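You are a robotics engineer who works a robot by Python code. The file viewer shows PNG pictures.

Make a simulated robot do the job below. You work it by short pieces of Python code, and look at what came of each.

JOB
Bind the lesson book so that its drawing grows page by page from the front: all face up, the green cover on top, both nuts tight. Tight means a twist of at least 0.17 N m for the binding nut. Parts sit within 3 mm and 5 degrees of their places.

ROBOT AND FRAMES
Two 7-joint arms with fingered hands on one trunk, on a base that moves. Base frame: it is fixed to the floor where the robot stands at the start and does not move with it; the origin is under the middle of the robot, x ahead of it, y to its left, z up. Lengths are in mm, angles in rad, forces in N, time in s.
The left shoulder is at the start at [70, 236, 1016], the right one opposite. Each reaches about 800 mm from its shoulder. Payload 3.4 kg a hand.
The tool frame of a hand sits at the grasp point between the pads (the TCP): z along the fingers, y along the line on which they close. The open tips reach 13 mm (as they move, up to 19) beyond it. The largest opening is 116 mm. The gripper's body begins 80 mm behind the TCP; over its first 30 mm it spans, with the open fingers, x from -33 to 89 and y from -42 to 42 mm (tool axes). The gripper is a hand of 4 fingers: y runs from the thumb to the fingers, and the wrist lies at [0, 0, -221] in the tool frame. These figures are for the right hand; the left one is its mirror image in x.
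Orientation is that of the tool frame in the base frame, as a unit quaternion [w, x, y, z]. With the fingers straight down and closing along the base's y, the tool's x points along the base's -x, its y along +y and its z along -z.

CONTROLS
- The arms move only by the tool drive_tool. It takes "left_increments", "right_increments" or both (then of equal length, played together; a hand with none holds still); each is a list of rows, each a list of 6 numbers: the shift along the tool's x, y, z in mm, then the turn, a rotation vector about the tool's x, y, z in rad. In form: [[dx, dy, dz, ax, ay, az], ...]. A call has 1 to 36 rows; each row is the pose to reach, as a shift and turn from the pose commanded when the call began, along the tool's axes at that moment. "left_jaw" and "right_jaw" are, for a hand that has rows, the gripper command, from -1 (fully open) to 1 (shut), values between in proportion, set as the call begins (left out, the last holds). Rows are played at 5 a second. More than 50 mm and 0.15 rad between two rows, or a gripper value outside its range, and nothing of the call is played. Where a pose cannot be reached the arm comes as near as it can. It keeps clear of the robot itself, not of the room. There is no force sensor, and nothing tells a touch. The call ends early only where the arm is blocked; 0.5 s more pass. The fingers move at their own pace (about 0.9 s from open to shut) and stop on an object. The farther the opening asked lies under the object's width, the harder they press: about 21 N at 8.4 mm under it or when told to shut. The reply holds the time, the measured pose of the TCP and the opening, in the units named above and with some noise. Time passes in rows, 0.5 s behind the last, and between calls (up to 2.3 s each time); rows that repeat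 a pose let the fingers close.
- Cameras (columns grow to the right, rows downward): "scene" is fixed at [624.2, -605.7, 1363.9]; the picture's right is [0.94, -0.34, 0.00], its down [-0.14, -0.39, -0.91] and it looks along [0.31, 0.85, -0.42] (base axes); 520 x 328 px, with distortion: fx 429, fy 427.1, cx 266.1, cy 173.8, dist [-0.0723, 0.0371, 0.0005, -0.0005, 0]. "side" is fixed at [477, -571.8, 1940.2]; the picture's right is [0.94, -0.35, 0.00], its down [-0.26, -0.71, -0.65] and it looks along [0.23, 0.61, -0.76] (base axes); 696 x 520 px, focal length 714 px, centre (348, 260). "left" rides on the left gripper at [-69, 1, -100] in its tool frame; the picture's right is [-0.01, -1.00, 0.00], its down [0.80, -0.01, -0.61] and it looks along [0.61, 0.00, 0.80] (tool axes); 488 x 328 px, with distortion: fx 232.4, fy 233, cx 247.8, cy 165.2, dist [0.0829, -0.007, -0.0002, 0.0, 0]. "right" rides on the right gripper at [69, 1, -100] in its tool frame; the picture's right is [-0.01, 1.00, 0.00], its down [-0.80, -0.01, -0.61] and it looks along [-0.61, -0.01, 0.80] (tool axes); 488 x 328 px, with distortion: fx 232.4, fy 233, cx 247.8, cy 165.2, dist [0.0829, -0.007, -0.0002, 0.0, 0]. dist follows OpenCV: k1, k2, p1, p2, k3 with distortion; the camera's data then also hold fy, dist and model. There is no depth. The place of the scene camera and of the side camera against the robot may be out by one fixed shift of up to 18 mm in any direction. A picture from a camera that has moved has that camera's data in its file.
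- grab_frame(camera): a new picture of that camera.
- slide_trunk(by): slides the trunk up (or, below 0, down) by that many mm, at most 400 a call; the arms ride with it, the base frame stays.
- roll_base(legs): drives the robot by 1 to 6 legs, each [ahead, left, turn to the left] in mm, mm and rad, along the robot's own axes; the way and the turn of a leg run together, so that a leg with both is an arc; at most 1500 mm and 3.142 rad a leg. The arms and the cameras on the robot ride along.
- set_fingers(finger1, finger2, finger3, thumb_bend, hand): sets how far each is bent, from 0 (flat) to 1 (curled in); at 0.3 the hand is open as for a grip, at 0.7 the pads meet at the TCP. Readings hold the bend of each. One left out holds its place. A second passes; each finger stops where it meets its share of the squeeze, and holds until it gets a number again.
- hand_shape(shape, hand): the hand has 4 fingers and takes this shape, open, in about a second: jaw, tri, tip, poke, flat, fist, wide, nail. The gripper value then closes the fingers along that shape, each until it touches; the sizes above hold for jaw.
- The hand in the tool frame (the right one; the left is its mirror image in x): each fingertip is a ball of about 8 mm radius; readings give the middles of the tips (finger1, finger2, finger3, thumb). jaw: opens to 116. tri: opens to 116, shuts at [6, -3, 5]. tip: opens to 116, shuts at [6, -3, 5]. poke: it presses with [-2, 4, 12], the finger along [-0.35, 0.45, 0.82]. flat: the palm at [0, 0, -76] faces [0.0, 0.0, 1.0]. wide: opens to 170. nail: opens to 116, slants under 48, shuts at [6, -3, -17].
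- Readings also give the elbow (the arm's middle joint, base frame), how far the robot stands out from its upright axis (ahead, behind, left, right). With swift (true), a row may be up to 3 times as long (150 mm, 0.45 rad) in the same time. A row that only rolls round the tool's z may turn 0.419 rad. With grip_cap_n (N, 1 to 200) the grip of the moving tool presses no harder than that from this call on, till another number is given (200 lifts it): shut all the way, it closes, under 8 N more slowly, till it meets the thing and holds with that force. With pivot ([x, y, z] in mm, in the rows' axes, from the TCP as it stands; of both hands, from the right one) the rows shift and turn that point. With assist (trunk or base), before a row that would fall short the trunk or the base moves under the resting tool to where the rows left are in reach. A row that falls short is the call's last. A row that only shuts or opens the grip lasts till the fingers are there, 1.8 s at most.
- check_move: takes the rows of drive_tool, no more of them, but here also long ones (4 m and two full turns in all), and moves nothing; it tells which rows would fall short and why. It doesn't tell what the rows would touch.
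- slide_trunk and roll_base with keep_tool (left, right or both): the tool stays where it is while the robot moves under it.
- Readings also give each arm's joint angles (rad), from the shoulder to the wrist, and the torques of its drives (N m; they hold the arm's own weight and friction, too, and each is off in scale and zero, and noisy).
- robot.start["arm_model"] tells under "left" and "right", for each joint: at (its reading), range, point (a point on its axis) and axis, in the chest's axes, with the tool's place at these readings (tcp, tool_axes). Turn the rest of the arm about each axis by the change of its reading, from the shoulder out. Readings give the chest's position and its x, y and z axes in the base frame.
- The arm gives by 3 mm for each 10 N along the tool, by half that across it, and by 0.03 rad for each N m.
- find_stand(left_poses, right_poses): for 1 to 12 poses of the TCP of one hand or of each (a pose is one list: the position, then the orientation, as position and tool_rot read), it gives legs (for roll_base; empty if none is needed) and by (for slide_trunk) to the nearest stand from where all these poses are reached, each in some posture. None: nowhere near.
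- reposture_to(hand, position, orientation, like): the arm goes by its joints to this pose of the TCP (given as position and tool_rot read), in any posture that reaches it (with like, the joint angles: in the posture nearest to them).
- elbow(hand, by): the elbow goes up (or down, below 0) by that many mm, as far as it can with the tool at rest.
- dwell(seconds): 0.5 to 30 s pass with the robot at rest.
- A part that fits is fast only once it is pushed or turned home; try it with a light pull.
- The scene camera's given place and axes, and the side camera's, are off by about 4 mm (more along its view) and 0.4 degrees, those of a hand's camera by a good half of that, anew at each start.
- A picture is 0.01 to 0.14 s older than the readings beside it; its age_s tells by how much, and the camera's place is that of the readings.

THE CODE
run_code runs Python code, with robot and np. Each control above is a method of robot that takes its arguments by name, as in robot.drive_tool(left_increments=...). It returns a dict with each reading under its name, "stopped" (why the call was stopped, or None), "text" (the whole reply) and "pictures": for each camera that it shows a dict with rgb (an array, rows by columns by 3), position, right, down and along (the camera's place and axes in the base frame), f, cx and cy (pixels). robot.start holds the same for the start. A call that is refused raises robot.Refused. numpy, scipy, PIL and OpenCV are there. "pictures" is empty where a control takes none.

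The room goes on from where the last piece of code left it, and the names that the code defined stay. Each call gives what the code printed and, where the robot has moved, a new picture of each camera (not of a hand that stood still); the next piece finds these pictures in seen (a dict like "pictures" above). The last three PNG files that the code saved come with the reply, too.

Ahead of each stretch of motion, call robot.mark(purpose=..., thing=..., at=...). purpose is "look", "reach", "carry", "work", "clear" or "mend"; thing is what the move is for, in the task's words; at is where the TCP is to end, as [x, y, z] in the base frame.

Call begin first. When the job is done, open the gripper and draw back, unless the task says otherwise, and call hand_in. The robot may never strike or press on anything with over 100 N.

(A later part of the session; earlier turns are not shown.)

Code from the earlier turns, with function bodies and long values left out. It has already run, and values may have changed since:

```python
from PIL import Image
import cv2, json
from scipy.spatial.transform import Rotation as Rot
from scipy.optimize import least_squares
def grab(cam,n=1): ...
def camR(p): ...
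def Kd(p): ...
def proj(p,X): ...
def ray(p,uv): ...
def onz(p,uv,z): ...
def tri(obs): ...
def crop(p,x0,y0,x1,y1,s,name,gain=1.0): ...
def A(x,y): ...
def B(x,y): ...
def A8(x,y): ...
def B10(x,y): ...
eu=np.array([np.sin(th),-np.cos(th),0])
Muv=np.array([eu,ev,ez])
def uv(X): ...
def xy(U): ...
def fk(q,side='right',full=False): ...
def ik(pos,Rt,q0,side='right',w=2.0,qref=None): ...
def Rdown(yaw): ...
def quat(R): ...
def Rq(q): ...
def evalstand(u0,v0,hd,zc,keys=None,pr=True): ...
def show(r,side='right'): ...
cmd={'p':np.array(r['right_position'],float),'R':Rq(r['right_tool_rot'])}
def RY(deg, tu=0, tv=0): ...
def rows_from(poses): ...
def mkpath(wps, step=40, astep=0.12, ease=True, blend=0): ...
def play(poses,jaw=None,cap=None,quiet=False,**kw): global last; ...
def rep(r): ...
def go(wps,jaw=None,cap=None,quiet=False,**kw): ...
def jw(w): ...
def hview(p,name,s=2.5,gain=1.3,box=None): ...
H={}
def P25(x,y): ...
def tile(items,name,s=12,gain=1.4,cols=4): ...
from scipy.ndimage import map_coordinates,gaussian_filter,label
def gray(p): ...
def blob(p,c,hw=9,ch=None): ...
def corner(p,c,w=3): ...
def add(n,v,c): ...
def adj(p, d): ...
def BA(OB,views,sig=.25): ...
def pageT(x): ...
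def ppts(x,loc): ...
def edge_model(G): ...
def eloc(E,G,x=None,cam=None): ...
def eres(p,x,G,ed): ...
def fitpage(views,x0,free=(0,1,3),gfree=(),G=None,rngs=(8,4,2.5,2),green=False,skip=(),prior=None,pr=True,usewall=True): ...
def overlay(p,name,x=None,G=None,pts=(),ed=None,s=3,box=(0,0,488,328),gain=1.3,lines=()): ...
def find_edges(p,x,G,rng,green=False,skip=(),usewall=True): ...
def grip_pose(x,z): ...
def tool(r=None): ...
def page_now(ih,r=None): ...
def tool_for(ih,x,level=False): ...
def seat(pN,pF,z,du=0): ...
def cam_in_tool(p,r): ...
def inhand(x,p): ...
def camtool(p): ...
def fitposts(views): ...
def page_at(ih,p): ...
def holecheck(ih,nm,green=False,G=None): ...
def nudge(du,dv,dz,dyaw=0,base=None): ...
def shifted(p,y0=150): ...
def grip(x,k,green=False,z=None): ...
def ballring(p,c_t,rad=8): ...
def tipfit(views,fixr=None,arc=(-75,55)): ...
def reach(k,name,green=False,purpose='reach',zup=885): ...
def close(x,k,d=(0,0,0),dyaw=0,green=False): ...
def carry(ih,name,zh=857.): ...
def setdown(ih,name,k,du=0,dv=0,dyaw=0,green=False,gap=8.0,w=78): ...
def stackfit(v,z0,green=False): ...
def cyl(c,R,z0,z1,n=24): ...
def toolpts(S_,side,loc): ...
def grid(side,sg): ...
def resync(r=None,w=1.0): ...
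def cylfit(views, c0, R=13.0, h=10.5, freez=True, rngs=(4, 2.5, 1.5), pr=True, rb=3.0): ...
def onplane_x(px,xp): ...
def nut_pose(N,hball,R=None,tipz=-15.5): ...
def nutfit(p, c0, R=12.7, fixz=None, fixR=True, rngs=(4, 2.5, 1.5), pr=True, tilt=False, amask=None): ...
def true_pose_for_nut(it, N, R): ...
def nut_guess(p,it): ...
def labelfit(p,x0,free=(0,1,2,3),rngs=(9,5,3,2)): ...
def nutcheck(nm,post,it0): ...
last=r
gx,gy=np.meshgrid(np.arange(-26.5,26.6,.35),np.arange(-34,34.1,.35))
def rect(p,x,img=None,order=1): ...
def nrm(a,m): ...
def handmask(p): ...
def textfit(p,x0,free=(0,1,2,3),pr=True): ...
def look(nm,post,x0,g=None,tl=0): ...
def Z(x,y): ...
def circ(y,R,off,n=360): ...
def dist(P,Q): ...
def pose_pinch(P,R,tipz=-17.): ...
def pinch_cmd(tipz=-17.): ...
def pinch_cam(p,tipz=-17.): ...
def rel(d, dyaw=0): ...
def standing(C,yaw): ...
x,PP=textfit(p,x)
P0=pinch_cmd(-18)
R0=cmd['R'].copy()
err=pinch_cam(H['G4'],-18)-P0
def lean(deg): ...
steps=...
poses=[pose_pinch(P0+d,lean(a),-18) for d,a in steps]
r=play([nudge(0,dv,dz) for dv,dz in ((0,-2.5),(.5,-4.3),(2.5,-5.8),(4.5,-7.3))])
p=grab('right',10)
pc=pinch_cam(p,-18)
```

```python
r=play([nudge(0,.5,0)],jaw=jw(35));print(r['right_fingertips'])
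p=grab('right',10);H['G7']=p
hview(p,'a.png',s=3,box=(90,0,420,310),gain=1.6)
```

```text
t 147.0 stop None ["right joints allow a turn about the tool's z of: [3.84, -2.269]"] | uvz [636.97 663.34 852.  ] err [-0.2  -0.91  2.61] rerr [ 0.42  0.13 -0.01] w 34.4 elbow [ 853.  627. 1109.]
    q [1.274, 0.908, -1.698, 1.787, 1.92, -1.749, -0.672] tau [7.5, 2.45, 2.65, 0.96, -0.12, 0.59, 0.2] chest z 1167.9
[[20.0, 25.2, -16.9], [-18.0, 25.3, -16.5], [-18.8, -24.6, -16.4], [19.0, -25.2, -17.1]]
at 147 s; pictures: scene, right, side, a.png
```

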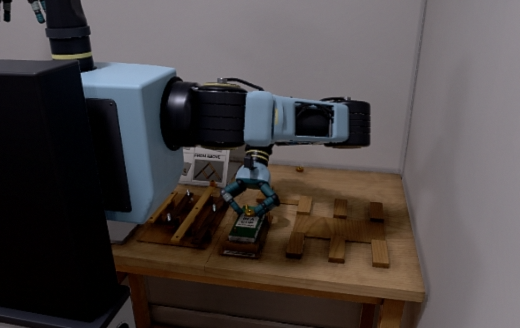

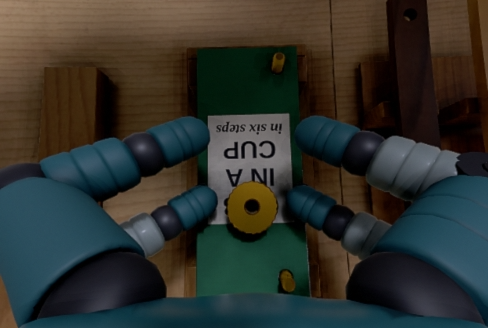

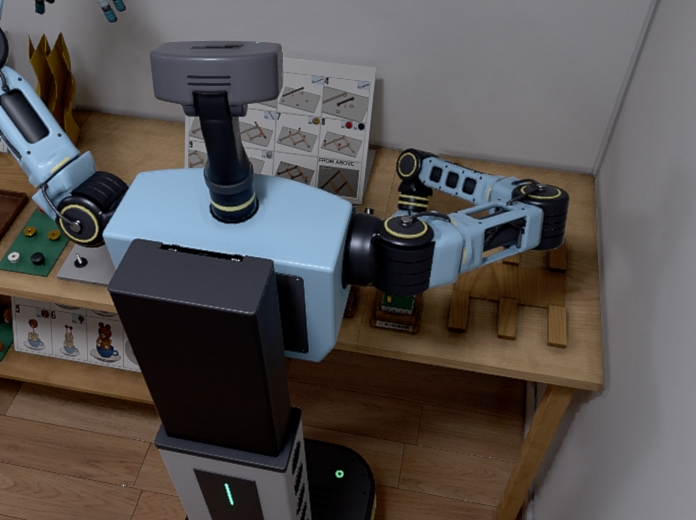

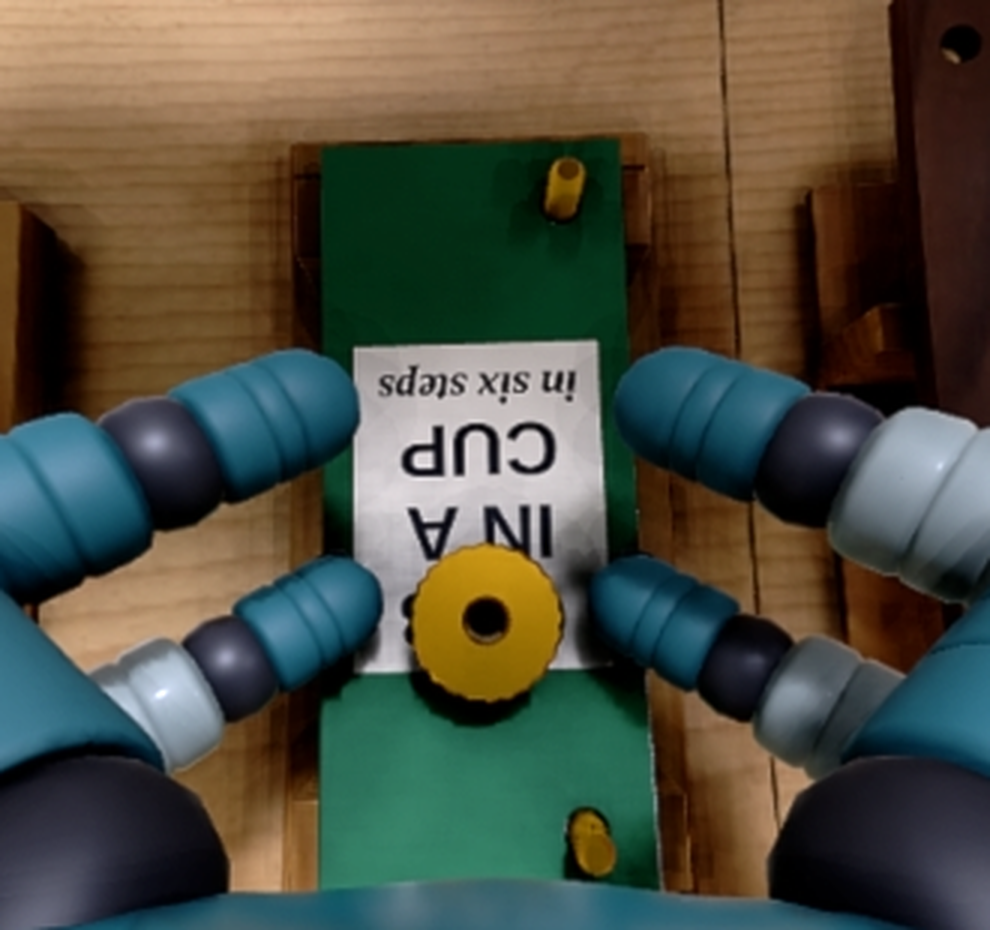

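```python
_hm=handmask
def handmask(p):
    a=p['rgbf'];y=(a[...,0]>a[...,2]*2.2+8)&(a[...,1]>a[...,2]*1.6+5)
    y=cv2.morphologyEx(y.astype(np.uint8),cv2.MORPH_CLOSE,np.ones((15,15),np.uint8))
    return _hm(p)|(cv2.dilate(y,np.ones((9,9),np.uint8))>0)
p=H['G7'];x7,PP=textfit(p,x)
x7b,_,_=fitpage([p],x7,free=(0,1,2,3),green=True,skip=('hN','hF'),rngs=(3,2),usewall=False)
z7,it,M=nutfit(p,uv(onz(p,(251.7,206.2),x7[2]+10)[0]),R=12.3,fixz=x7[2]+10,fixR=False)
nutfit(p,z7[:3],R=12.3,tilt=True)
tile([(p,proj(p,xy(PP[k]))[0],12) for k in 'NF']+[(p,(252,206),30)],'a.png',s=18,gain=2)
print(proj(p,xy([PP['N'],PP['F']])))
```

```text
text fit [636.02 668.84 844.88   0.67   0.     0.  ] res 0.034 seen 0.60
page [635.98 668.74 845.2    0.75   0.     0.  ] {} med res 0.13
    {np.str_('L'): (31, 0.01), np.str_('N'): (14, -0.01), np.str_('R'): (28, -0.0)}
nut [635.02 689.96 854.88  12.78   4.    -0.    -0.  ] res 0.19 [('t', 59), ('b', 20)] true tool axes [-19.69  -0.09 -19.97]
nut [634.98 689.83 860.09  12.3    3.85  -4.72  -6.3 ] res 0.12 [('t', 60), ('b', 20)] true tool axes [-15.94  -0.05 -23.57]
tile origin 268 44 scale 18.0
tile origin 279 275 scale 18.0
tile origin 222 176 scale 7.2
[[280.43  55.86]
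 [290.61 286.79]]
at 147 s; pictures: a.png
```

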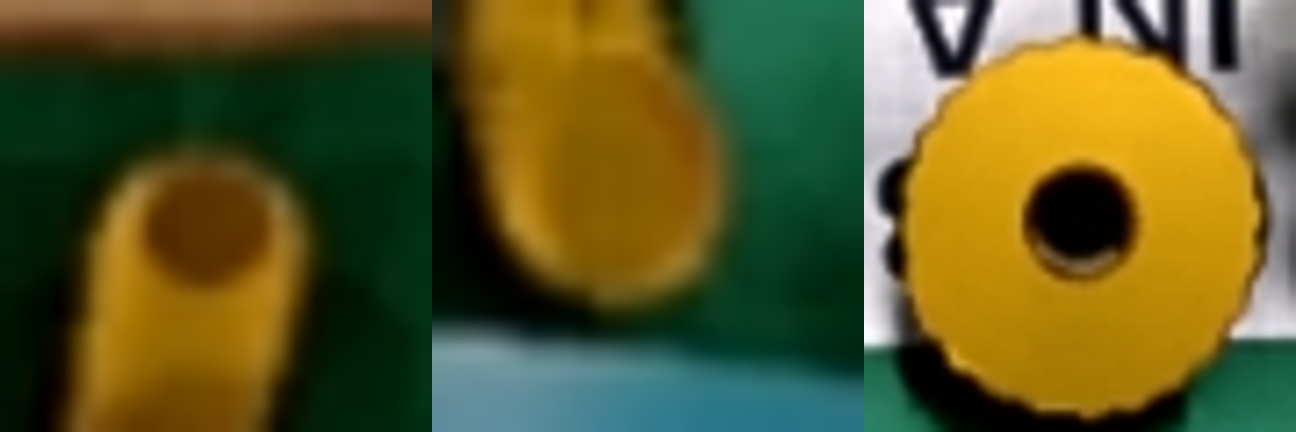

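```python
p=H['G7'];c,Rl=pageT(x7)
Nn=onz(p,(279.06,56.06),x7[2]+11.55)[0];Fn=onz(p,(288.5,284.8),x7[2]+11.55)[0];print(np.linalg.norm(Fn-Nn))
LP={'N':Rl.T@(Nn-c),'F':Rl.T@(Fn-c)};NL=Rl.T@(xy(z7[:3])-c);print(LP,NL)
def lab(x,L): c,Rl=pageT(x);return uv(c+Rl@L)
xv=np.array([636.3,668.5,842.4,.7,0,0])       # label as seen with the hand upright
Nv=lab(xv,NL);print(Nv,pinch_cmd(-17))
P0=pinch_cmd(-17);P1=np.array([Nv[0],Nv[1],xv[2]+12])+[-.3,.8,.5]
R0=RY(0)
steps=[(.1,3,-41),(.3,4,-33),(.5,4,-25),(.7,3,-17),(.9,2,-9),(1,.8,-2.5),(1,0,0)]
poses=[pose_pinch(P0+(P1-P0)*a+[0,0,h],lean(g),-17) for a,h,g in steps]
robot.mark(purpose='mend',thing='the first nut, lying on the cover',at=[float(a) for a in poses[-1][0]])
r=play(poses);print(r['right_fingertips'])
p=grab('right',10);H['G8']=p;x,PP=textfit(p,xv);Nv=lab(x,NL);print('nut top - pinch',Nv-pinch_cam(p,-17),'bore predicted',proj(p,xy(Nv)),'seen',blob(p,proj(p,xy(Nv))[0],9,ch=1))
nutfit(p,Nv,fixz=Nv[2],fixR=False)
overlay(p,'a.png',pts=cyl(Nv,12.75,Nv[2]-10,Nv[2],40)+cyl(Nv,4,Nv[2],Nv[2],16)+[xy(PP['F']),xy(PP['N'])],s=6,box=(160,100,350,260),gain=2.2)
```

```text
114.17057480300828
{'N': array([-17.19, -57.26,  11.55]), 'F': array([-16.95,  56.91,  11.55])} [-0.75 21.12 10.  ]
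[635.29 689.61 852.4 ] [634.74 688.59 849.99]
t 149.1 stop None ["right joints allow a turn about the tool's z of: [3.316, -2.618]"] | uvz [636.83 672.45 838.5 ] err [-0.72 -1.27  1.3 ] rerr [ 0.04 -0.16  0.15] w 34.9 elbow [ 910.  552. 1137.]
    q [1.302, 1.26, -1.756, 2.445, 1.169, -1.36, -0.333] tau [5.26, 2.5, 3.22, 2.31, 0.19, 0.25, 0.17] chest z 1168.2
[[20.0, 25.2, -16.9], [-18.0, 25.3, -16.5], [-18.8, -24.6, -16.4], [19.0, -25.2, -17.1]]
text fit [635.2  669.59 842.04   0.49   0.     0.  ] res 0.061 seen 0.59
nut top - pinch [-0.5   0.54 -2.56] bore predicted [[252.65 198.19]] seen (array([253.06, 201.46]), np.float64(5.81039949602162))
nut [634.41 692.97 852.04  12.31   3.52  -0.    -0.  ] res 0.23 [('t', 54), ('b', 19)] true tool axes [-21.8    0.36 -14.43]
at 149 s; pictures: scene, right, side, a.png
```

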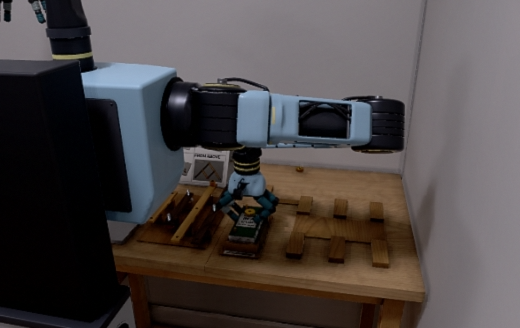

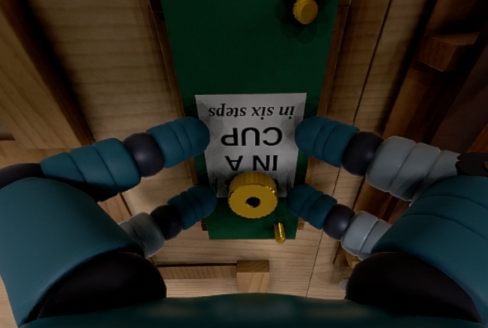

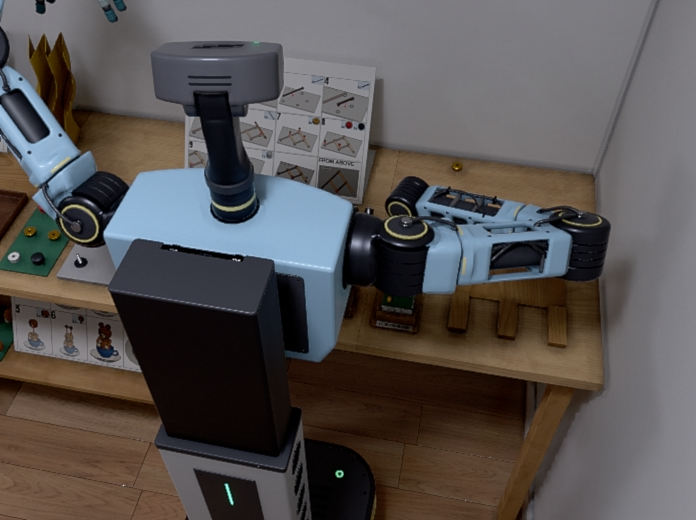

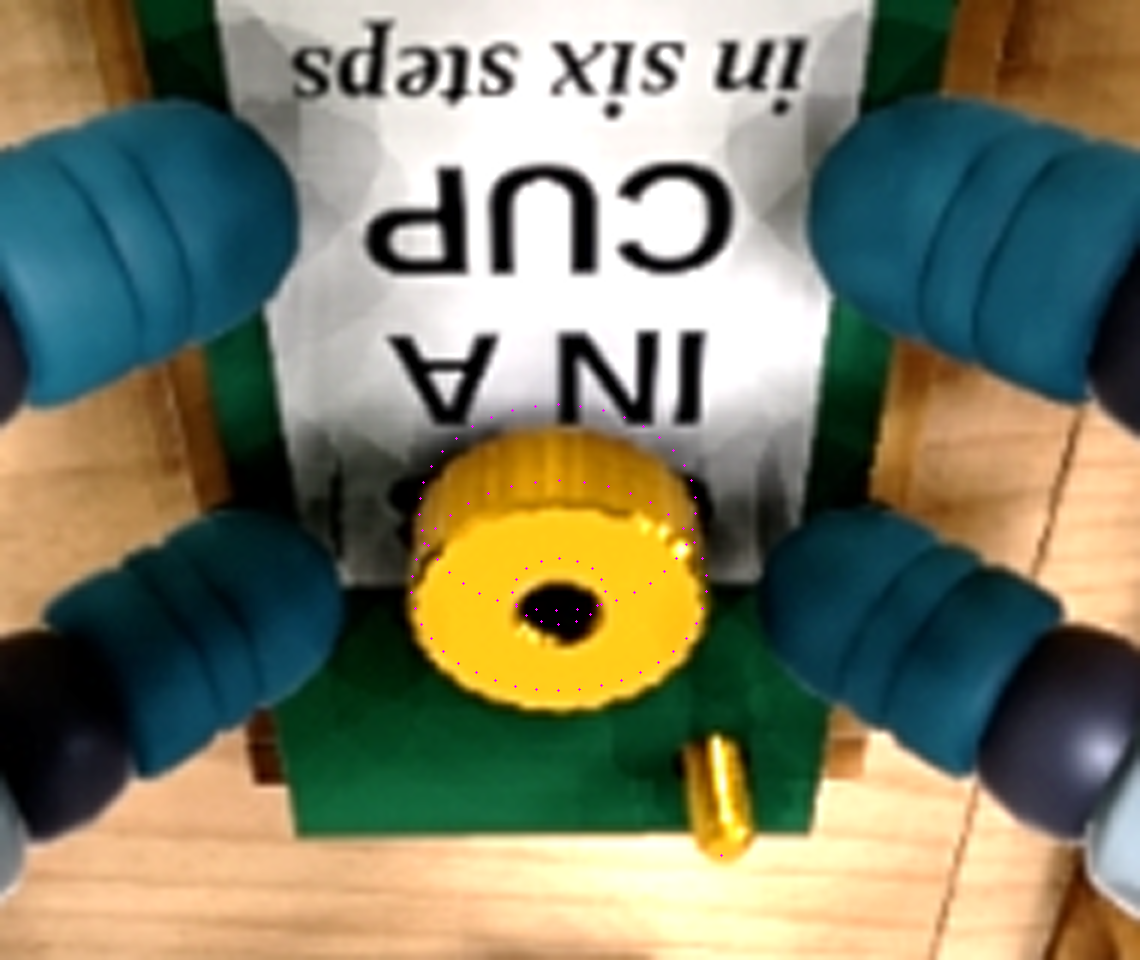

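```python
print(last['text'])
H['G9']=grab('right',8); H['G9s']=grab('scene',8); H['G9d']=grab('side',8)
hview(H['G9'],'a.png',s=2.5,gain=1.6)
hview(H['G7'],'b.png',s=2.5,gain=1.6)
P=xy([634.4,692,850]);
tile([(H['G9s'],proj(H['G9s'],P)[0],36),(H['G9d'],proj(H['G9d'],P)[0],36)],'c.png',s=9,gain=1.3)
```

```text
time_s: 149.1
left_position: [443.3, 662.9, 1290.3]
left_tool_rot: [0.0, -0.487, 0.873, -0.001]
left_width: 115.9
left_shape: jaw
left_bend: [0.3, 0.3, 0.3, 0.3]
left_fingertips: [[-19.6, 65.9, 4.8], [19.1, 65.7, 4.8], [19.2, -65.7, 4.6], [-18.6, -65.9, 5.2]]
left_joint angles: [2.82, 0.749, -2.461, 1.134, -0.894, 2.025, -1.426]
left_joint torques: [8.14, -5.41, 4.34, -2.44, -0.04, -0.05, 0.01]
left_elbow: [287.0, 445.3, 1362.0]
right_position: [896.4, 232.8, 838.5]
right_tool_rot: [0.001, -0.486, 0.874, -0.001]
right_width: 34.9
right_shape: nail
right_bend: [0.61, 0.61, 0.61, 0.48]
right_fingertips: [[20.0, 25.2, -16.9], [-18.0, 25.3, -16.5], [-18.8, -24.6, -16.4], [19.0, -25.2, -17.1]]
right_joint angles: [1.302, 1.26, -1.756, 2.445, 1.169, -1.36, -0.333]
right_joint torques: [5.26, 2.5, 3.22, 2.31, 0.19, 0.25, 0.17]
right_elbow: [1064.0, -14.0, 1136.6]
right joints allow a turn about the tool's z of: [3.316, -2.618]
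trunk travel left (down, up): [-676.0, 264.0]
robot x, y, heading: [550.5, 90.8, 1.016]
stands out: [522.0, 263.0, 484.0, 550.0]
chest position: [554.3, 96.2, 1168.2]
chest axes: [[0.5261, 0.8504, -0.002], [-0.8504, 0.5261, -0.0002], [0.0009, 0.0018, 1.0]]
tile origin 218 176 scale 9.0
tile origin 370 233 scale 9.0
at 149 s; pictures: a.png, b.png, c.png
```

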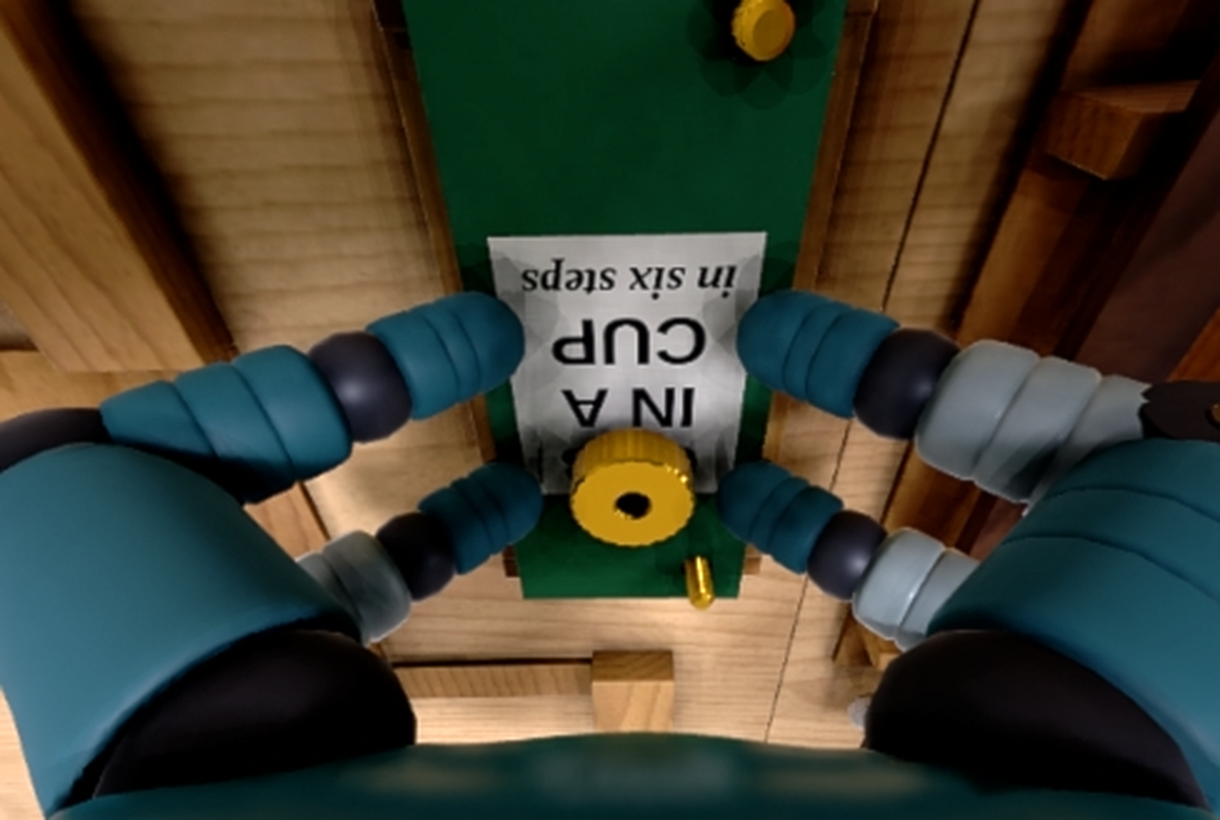

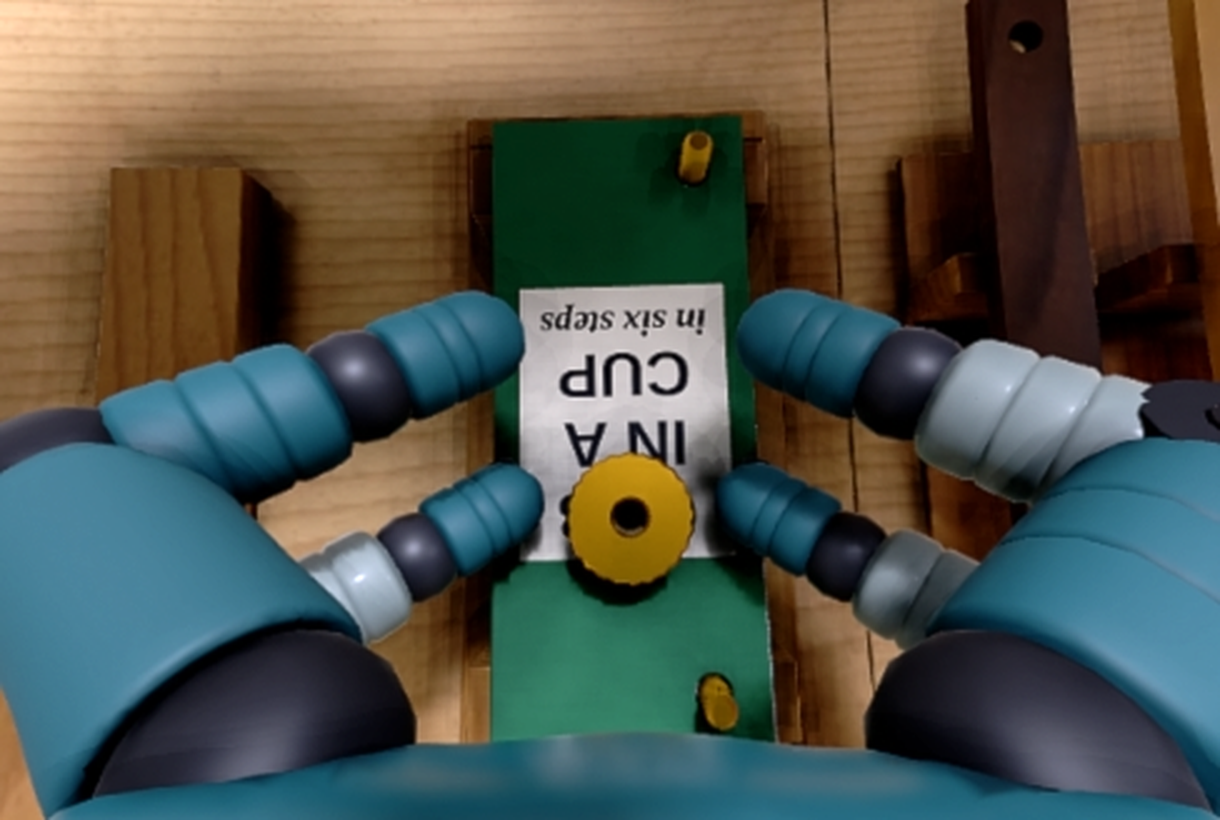

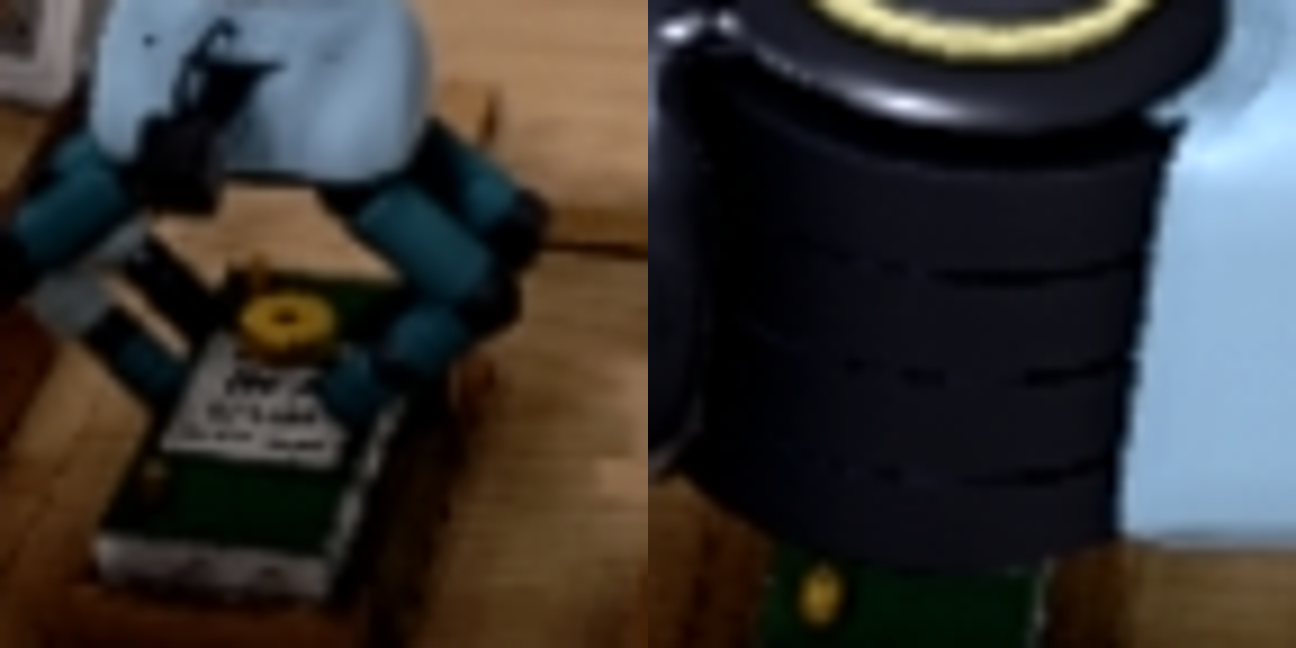

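```python
its=[]
for k in ['G1','G2','G3','G4','G5','G6','F5','F9']:
    p=H[k]; im=p['rgbf']; yel=(im[...,1]-im[...,2]-.25*im[...,0]); m=gaussian_filter(yel,4); m[:100]=0; m[:,:150]=0; m[:,350:]=0
    i,j=np.unravel_index(m.argmax(),m.shape); its.append((p,(j,i),40))
tile(its,'a.png',s=5,gain=1.6)
print(x7,x,NL)
def tolab(xx,X): c,Rl=pageT(xx); return Rl.T@(X-c)
x9,PP9=textfit(H['G9'],x)
obs=[]
for k,xx,c in [('G7',x7,(252,206)),('G9',x9,(253,201.5))]:
    p=H[k]; b=blob(p,c,9,ch=1)[0]; b,rr=blob(p,b,9,ch=1); c_,Rl=pageT(xx)
    o=tolab(xx,p['position']); d=Rl.T@ray(p,b)[0]; obs.append((o,d)); print(k,b,rr,o,d)
A=sum(np.eye(3)-np.outer(d,d) for o,d in obs); bb=sum((np.eye(3)-np.outer(d,d))@o for o,d in obs); print('tri in label frame',np.linalg.solve(A,bb))
tile([(H['G7'],(252,206),45),(H['G9'],(253,198),45)],'b.png',s=8,gain=1.8)
```

```text
tile origin 212 180 scale 5.0
tile origin 212 183 scale 5.0
tile origin 212 183 scale 5.0
tile origin 211 182 scale 5.0
tile origin 200 167 scale 5.0
tile origin 196 167 scale 5.0
tile origin 214 142 scale 5.0
tile origin 226 151 scale 5.0
[636.02 668.84 844.88   0.67   0.     0.  ] [635.2  669.59 842.04   0.49   0.     0.  ] [-0.75 21.12 10.  ]
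text fit [635.2  669.59 842.02   0.49   0.     0.  ] res 0.061 seen 0.59
G7 [251.66 205.4 ] 6.938614435555441 [  0.27  15.88 128.52] [-0.01  0.04 -1.  ]
G9 [253.05 201.46] 5.8138224120746305 [  0.18 -66.33  95.58] [-0.01  0.72 -0.69]
tri in label frame [-0.83 20.51 12.91]
tile origin 207 161 scale 8.0
tile origin 208 153 scale 8.0
at 149 s; pictures: a.png, b.png
```

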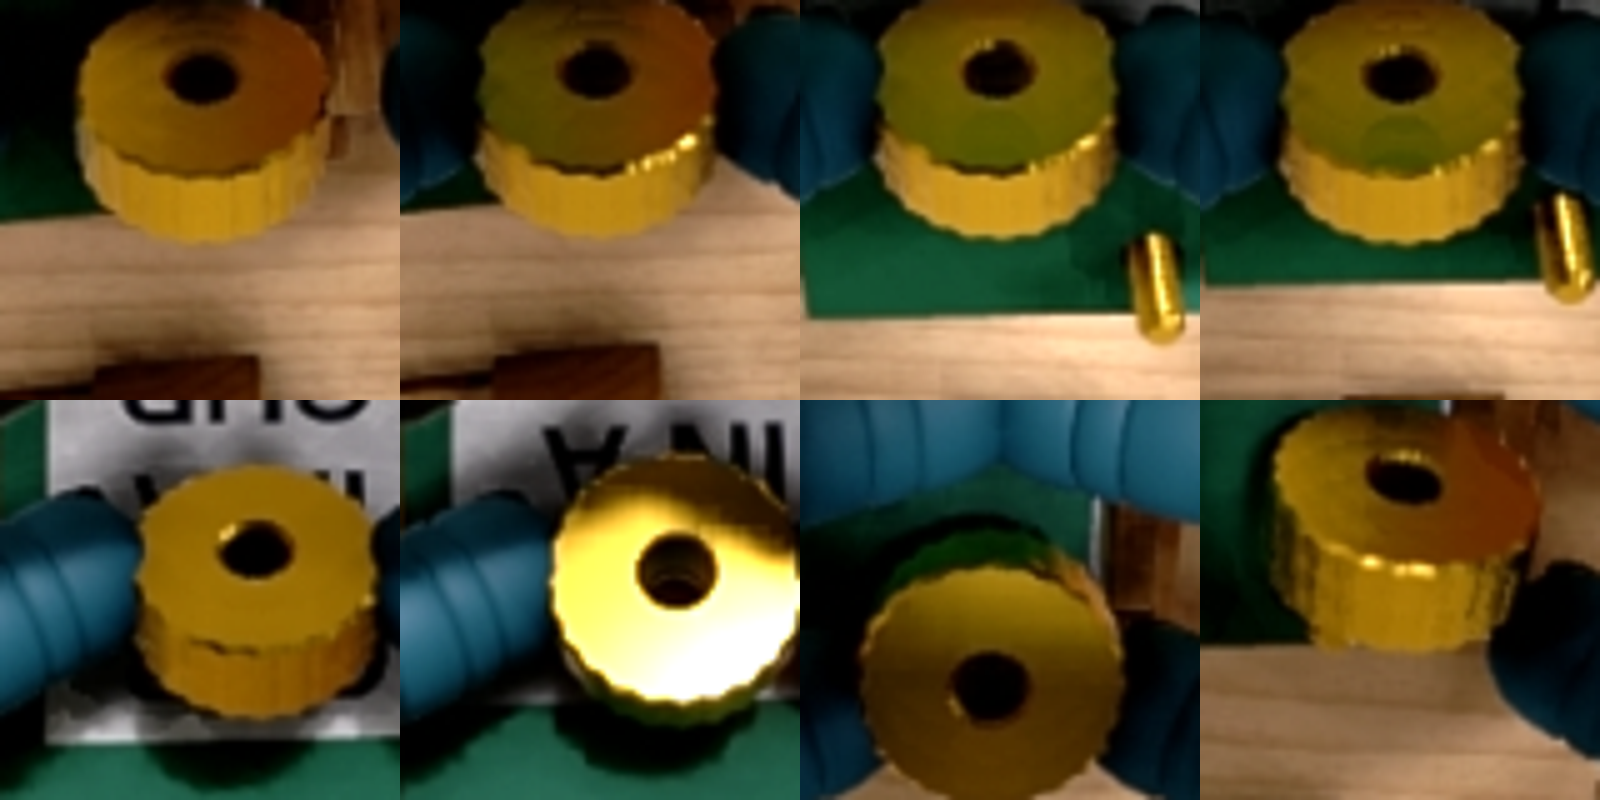

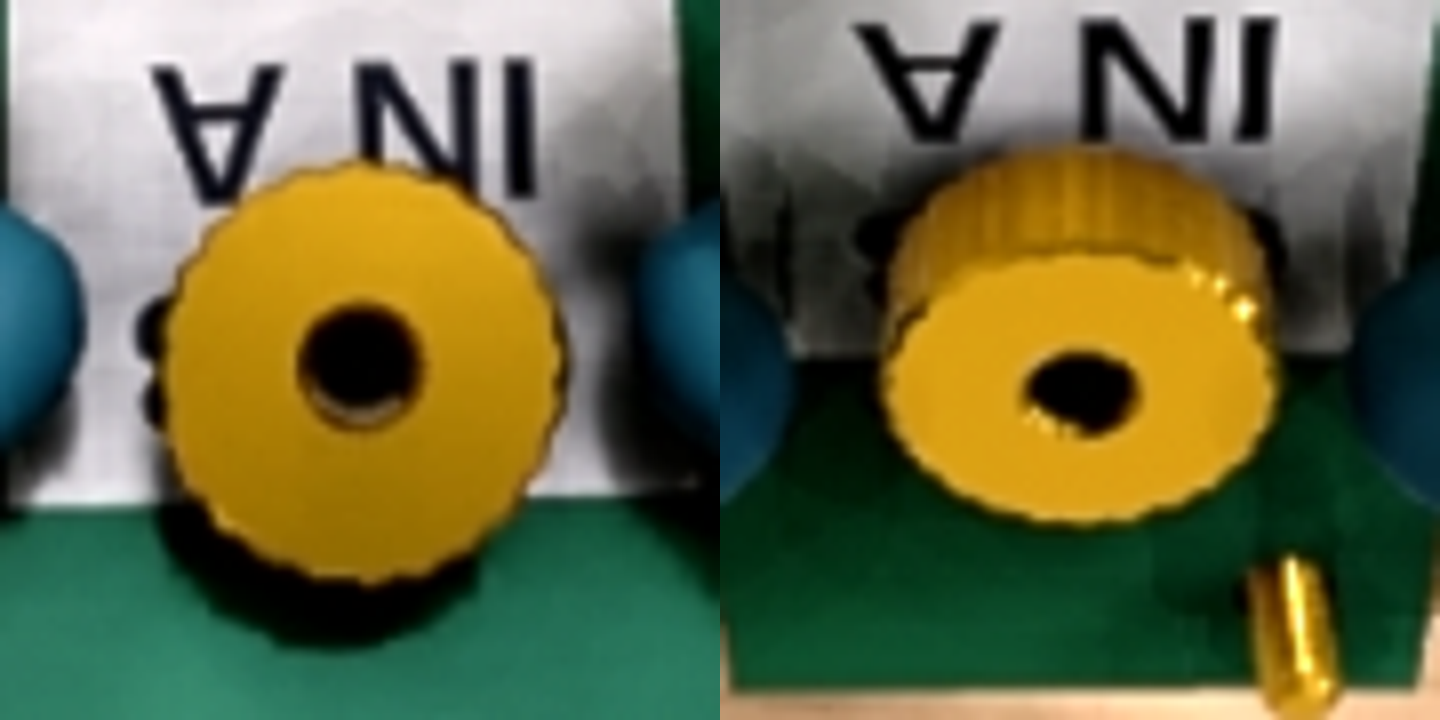

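```python
for k in ['N0','N0b']+['N%d'%i for i in range(1,12)]:
    p=H[k]
    if 'position' in p: print(k,uv(p['position']).round(1), (Muv@p['along']).round(2), proj(p,xy([705,1065.5,813]))[0].round())
    else: print(k,list(p.keys()))
o=Image.new('RGB',(488*3,328*3))
for i,k in enumerate(['N0','N0b','N1','N2','N3','N4','N5','N8','N11']):
    p=H[k]; p=p if 'rgb' in p else p['right']
    o.paste(Image.fromarray(np.clip(p['rgb']*1.3,0,255).astype(np.uint8)),((i%3)*488,(i//3)*328))
o.save('a.png')
tile([(H['G9s'],proj(H['G9s'],xy([705,1065.5,810]))[0],20),(H['G9d'],proj(H['G9d'],xy([705,1065.5,810]))[0],20),(H['G9s'],proj(H['G9s'],xy([634.4,692,850]))[0],20)],'b.png',s=14,gain=1.5)
```

```text
N0 [657.5 773.8 975.6] [ 0.01  0.78 -0.62] [216. 205.]
N0b [657.2 773.8 975.1] [ 0.01  0.78 -0.62] [216. 205.]
N1 [653.7 879.4 974.1] [ 0.01  0.78 -0.62] [201. 156.]
N2 [654.8 943.6 930.3] [ 0.01  0.78 -0.62] [179. 144.]
N3 [655.9 985.4 900.1] [ 0.01  0.6  -0.8 ] [152. 189.]
N4 [655.3 983.7 894.8] [ 0.01  0.6  -0.8 ] [147. 198.]
N5 [654.5 983.9 892.7] [ 0.01  0.6  -0.8 ] [144. 201.]
N6 [655.6 985.  892.8] [ 0.01  0.61 -0.8 ] [146. 199.]
N7 [654.6 983.4 914.1] [ 0.01  0.6  -0.8 ] [159. 174.]
N8 [653.6 985.1 893.9] [ 0.01  0.6  -0.8 ] [142. 198.]
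N9 [654.8 981.5 893.6] [ 0.01  0.6  -0.8 ] [147. 203.]
N10 [655.  982.3 892.1] [ 0.01  0.61 -0.8 ] [145. 204.]
N11 [656.7 983.  910.1] [ 0.01  0.61 -0.8 ] [161. 179.]
tile origin 283 149 scale 14.0
tile origin 438 146 scale 14.0
tile origin 234 192 scale 14.0
at 149 s; pictures: a.png, b.png
```

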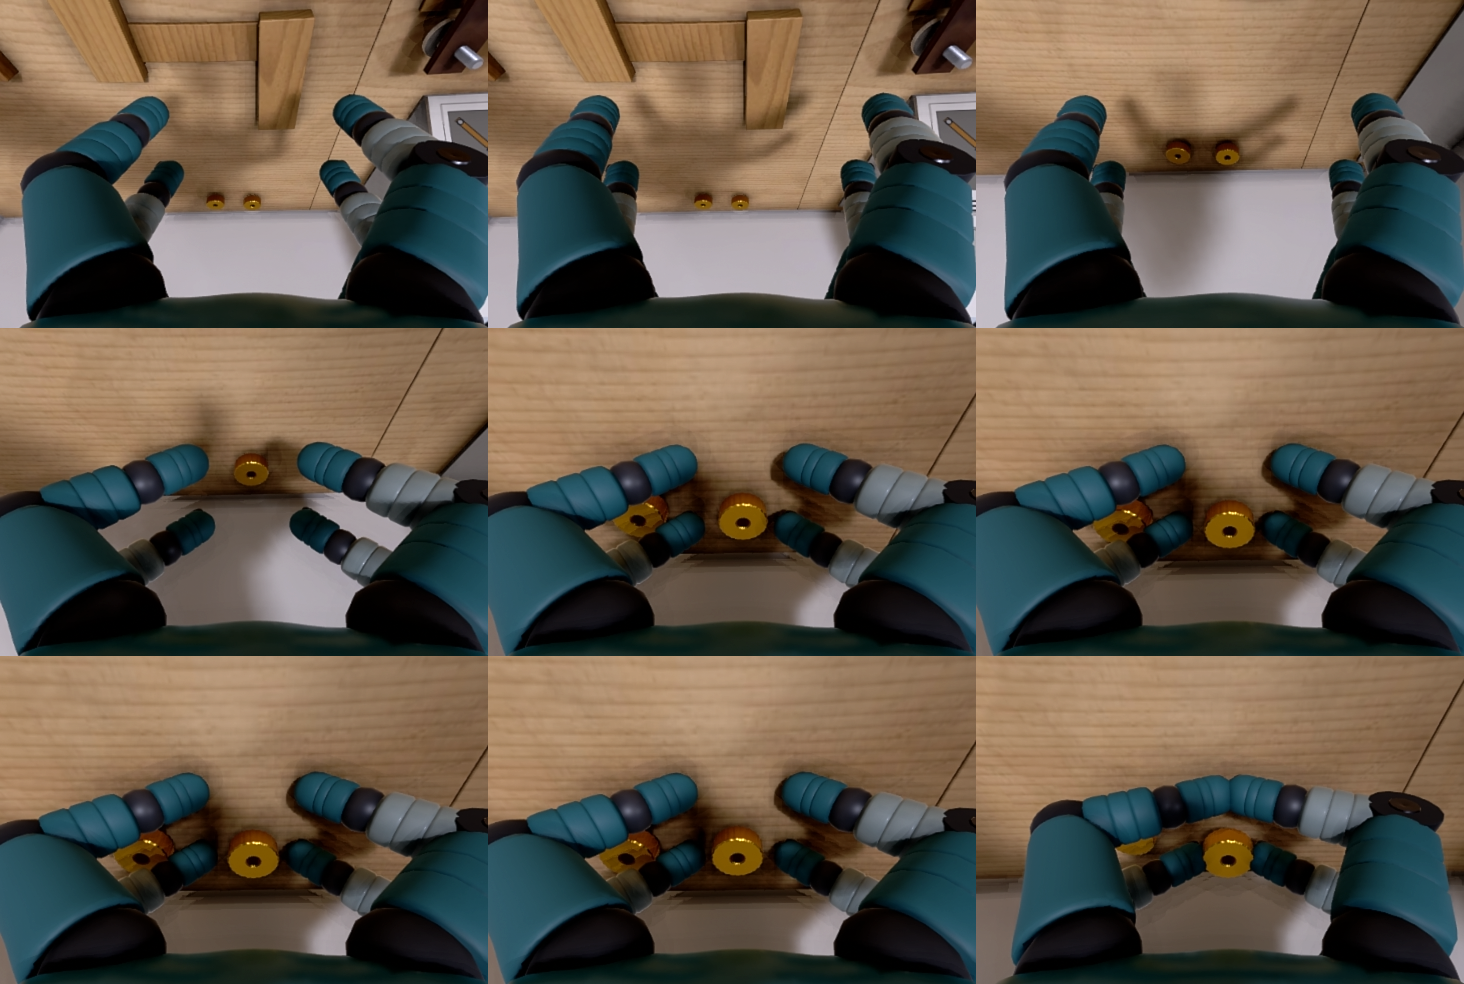

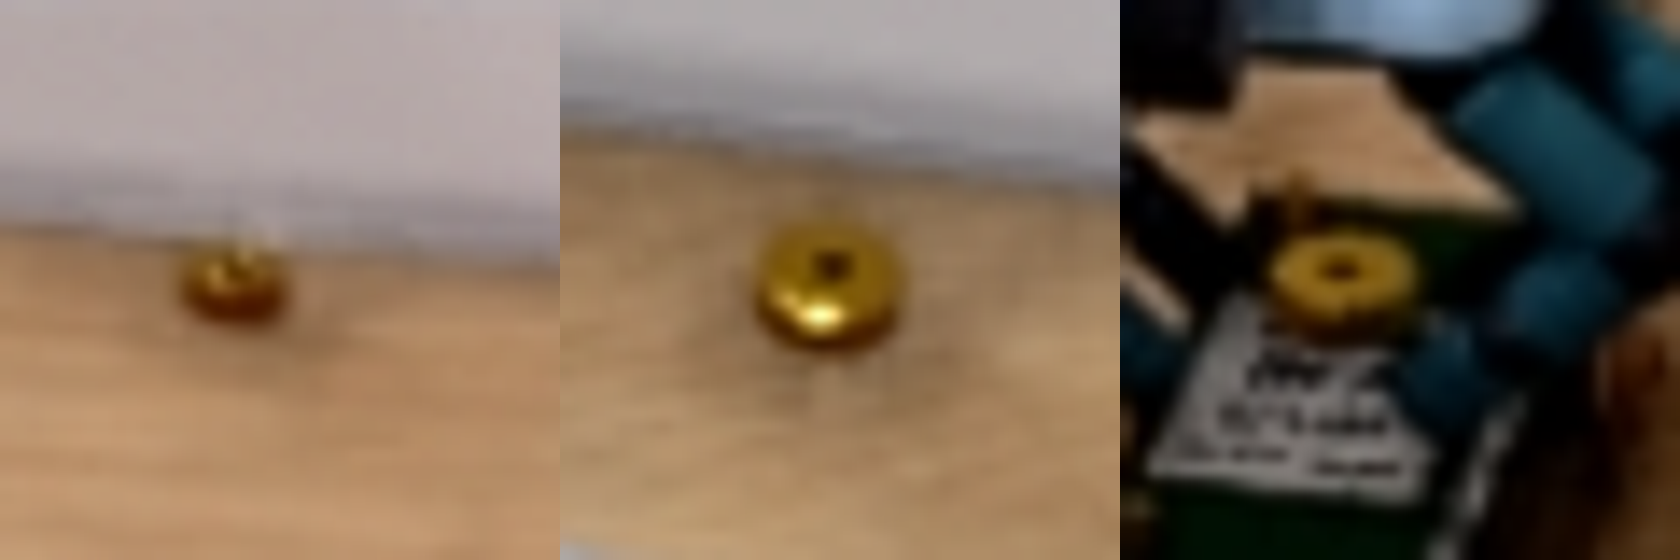

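```python
ps=grab('scene',32); H['G9s']=ps
print(gx.min(),gx.max(),gy.min(),gy.max(),gx.shape)
# texture of the label plane from G7 (top view) -> synthetic scene picture
c_,Rl=pageT(x9); c7,R7=pageT(x7)
x0,y0,x1,y1=232,205,262,232; S=6
X,Y=np.meshgrid(np.arange(x0*S,x1*S)/S+.5/S-.5,np.arange(y0*S,y1*S)/S+.5/S-.5)
def synth(dx,dy,sig):
    q=np.c_[X.ravel()-dx,Y.ravel()-dy]; W=onz(ps,q,x9[2]); L=(W-c_)@Rl; L[:,2]=0
    qq=proj(H['G7'],c7+L@R7.T); g=map_coordinates(H['G7']['rgbf'][...,1],[qq[:,1],qq[:,0]],order=1).reshape(X.shape)
    g=gaussian_filter((g/255)**2.2,sig*S)**(1/2.2)*255
    return g.reshape(y1-y0,S,x1-x0,S).mean((1,3)),L.reshape(X.shape+(3,)).reshape(y1-y0,S,x1-x0,S,3).mean((1,3))
real=ps['rgbf'][y0:y1,x0:x1,1]
best=[]
for dx in np.arange(-6,2,.5):
  for dy in np.arange(-4,5,.5):
    g,L=synth(dx,dy,.45); m=(abs(L[...,0]+3)<15)&(L[...,1]>-42)&(L[...,1]<2)
    if m.sum()>80: best.append((np.corrcoef(g[m],real[m])[0,1],dx,dy))
best.sort(reverse=True);print(best[:4])
g,L=synth(*best[0][1:],.45); m=(abs(L[...,0]+3)<15)&(L[...,1]>-42)&(L[...,1]<2)
def f(z):
    g,_=synth(z[0],z[1],z[2]); A=np.c_[g[m],np.ones(m.sum()),g[m]*L[m][:,1],g[m]*L[m][:,0]]; return A@np.linalg.lstsq(A,real[m],rcond=None)[0]-real[m]
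s=least_squares(f,[best[0][1],best[0][2],.45],diff_step=None,x_scale=1,jac='3-point',method='trf'); print(s.x,np.std(s.fun),real[m].std())
d=s.x[:2]
for L3 in ([-.83,20.51,12.91],[-.87,23.55,10]): print(L3,proj(ps,c_+Rl@L3)[0]+d)
print(blob(ps,(249.4,210.8),3,ch=0))
np.set_printoptions(linewidth=200)
print(ps['rgbf'][206:219,243:257,0].round().astype(int))
g,_=synth(*s.x)
Image.fromarray(np.clip(np.hstack([g*real.mean()/g.mean(),real])*2,0,255).astype(np.uint8)).resize((1200,540),Image.BICUBIC).save('a.png')
```

```text
-26.5 26.350000000000215 -34.0 33.900000000000276 (195, 152)
[(np.float64(0.8997688649268067), np.float64(-4.5), np.float64(0.0)), (np.float64(0.8902009178249509), np.float64(-5.0), np.float64(0.0)), (np.float64(0.8864994841998175), np.float64(-4.0), np.float64(0.0)), (np.float64(0.8682947563779788), np.float64(-4.5), np.float64(-0.5))]
[-4.42 -0.24  0.25] 7.323578043054366 25.19712359903557
[-0.83, 20.51, 12.91] [249.39 210.68]
[-0.87, 23.55, 10] [249.68 211.12]
(array([249.35, 210.81]), np.float64(0.9031439992304459))
[[32 18 28 42 37 29 33 37 39 51 62 66 66 68]
 [13  5 18 34 28 13 13 14 11 15 16 18 18 18]
 [ 5  4 14 31 32 31 39 42 31 28 17  8  5  5]
 [ 3  6 28 61 78 78 80 80 76 71 55 26  6  3]
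 [ 3 18 60 87 90 77 64 67 84 85 80 55 15  3]
 [ 3 29 83 92 91 65 42 47 77 86 85 65 24  4]
 [ 9 21 58 84 91 89 84 85 87 85 77 56 19  3]
 [34 33 39 57 75 84 86 71 70 60 48 33 13  3]
 [52 40 36 39 46 52 55 35 32 24 24 22 20 25]
 [56 26 26 33 28 25 23 18 16 15 16 11 14 26]
 [63 46 43 40 30 21 20 19 20 17  8  1  4 11]
 [63 27 31 34 52 43 46 50 56 44 21  4  6  6]
 [33 29 14 17 17 27 51 56 43 14  5  9  5  3]]
at 149 s; pictures: a.png
```

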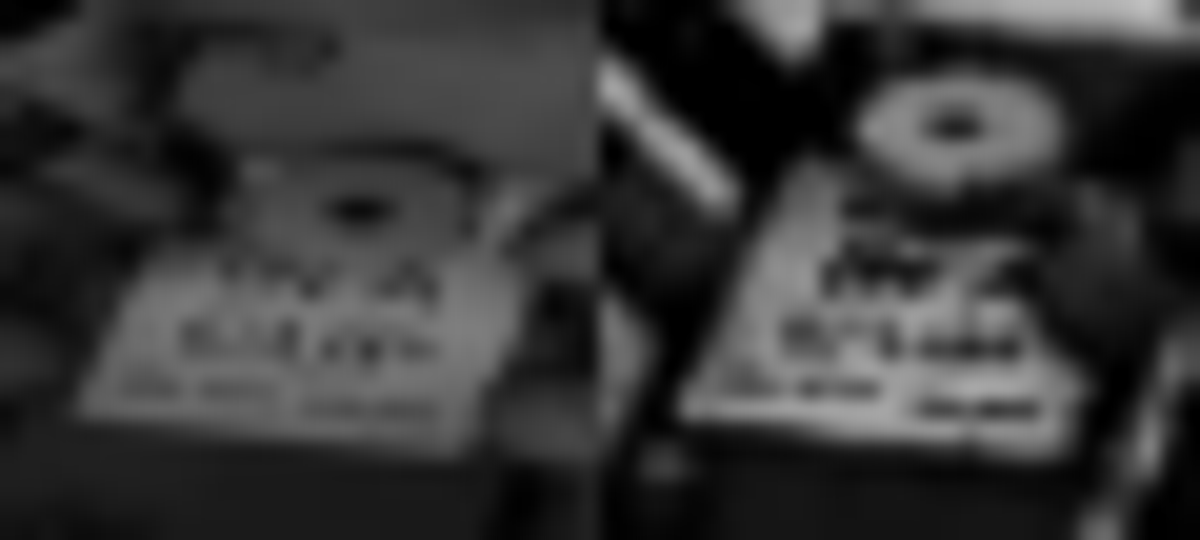

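```python
res=[];ims=[]
for k in ['N0','N0b','N1','N2','N3','N4','N5','N7','N8']:
    p=H[k]; g0=proj(p,xy([653,1066,814]))[0]
    b=blob(p,g0,5 if k in('N0','N0b','N1') else 9,ch=0)[0]; b=blob(p,b,4 if k in('N0','N0b','N1') else 8,ch=0)[0]
    W=uv(onz(p,b,803.5)[0]); cam=uv(p['position']); cot=(W[1]-cam[1])/(cam[2]-803.5)
    vs=np.arange(1000,1135,.25); us=np.arange(610,700,.5); U,V=np.meshgrid(us,vs)
    q=proj(p,xy(np.c_[U.ravel(),V.ravel(),np.full(U.size,803.5)]))
    im=np.stack([map_coordinates(p['rgbf'][...,c],[q[:,1],q[:,0]],order=3).reshape(U.shape) for c in range(3)],-1)
    ims.append(cv2.resize(np.clip(im*1.5,0,255).astype(np.uint8),(270,810)))
    sel=(abs(us-W[0])<26)&(abs(us-W[0])>(13 if k not in('N0','N0b','N1','N2') else 0))
    pr=im[:,sel].mean(1); ch=(pr[:,2]/pr[:,0]); d=np.gradient(gaussian_filter(pr[:,2],2)); w=(vs>1092)&(vs<1118)
    ve=vs[w][d[w].argmax()]; d2=np.gradient(gaussian_filter(ch,2)); ve2=vs[w][d2[w].argmax()]
    print(k,b,W,'cot %.2f'%cot,'edge',ve,ve2,'D %.2f'%(ve-W[1]))
Image.fromarray(np.hstack(ims[:6])).save('a.png')
```

```text
N0 [252.3  205.08] [ 654.14 1084.65  803.5 ] cot 1.81 edge 1101.25 1100.5 D 16.60
N0b [251.98 204.82] [ 654.34 1084.38  803.5 ] cot 1.81 edge 1101.5 1100.25 D 17.12
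N1 [251.01 157.12] [ 651.6  1078.89  803.5 ] cot 1.17 edge 1102.5 1101.75 D 23.61
N2 [250.82 145.81] [ 653.41 1078.06  803.5 ] cot 1.06 edge 1103.5 1103.25 D 25.44
N3 [254.74 194.1 ] [ 652.93 1079.21  803.5 ] cot 0.97 edge 1106.0 1105.5 D 26.79
N4 [253.29 202.65] [ 653.21 1079.31  803.5 ] cot 1.05 edge 1105.25 1105.25 D 25.94
N5 [253.08 204.75] [ 652.7  1078.86  803.5 ] cot 1.06 edge 1117.5 1104.0 D 38.64
N7 [251.16 174.36] [ 653.49 1074.34  803.5 ] cot 0.82 edge 1117.75 1108.75 D 43.41
N8 [249.07 201.64] [ 653.78 1078.84  803.5 ] cot 1.04 edge 1107.0 1106.75 D 28.16
at 149 s; pictures: a.png
```

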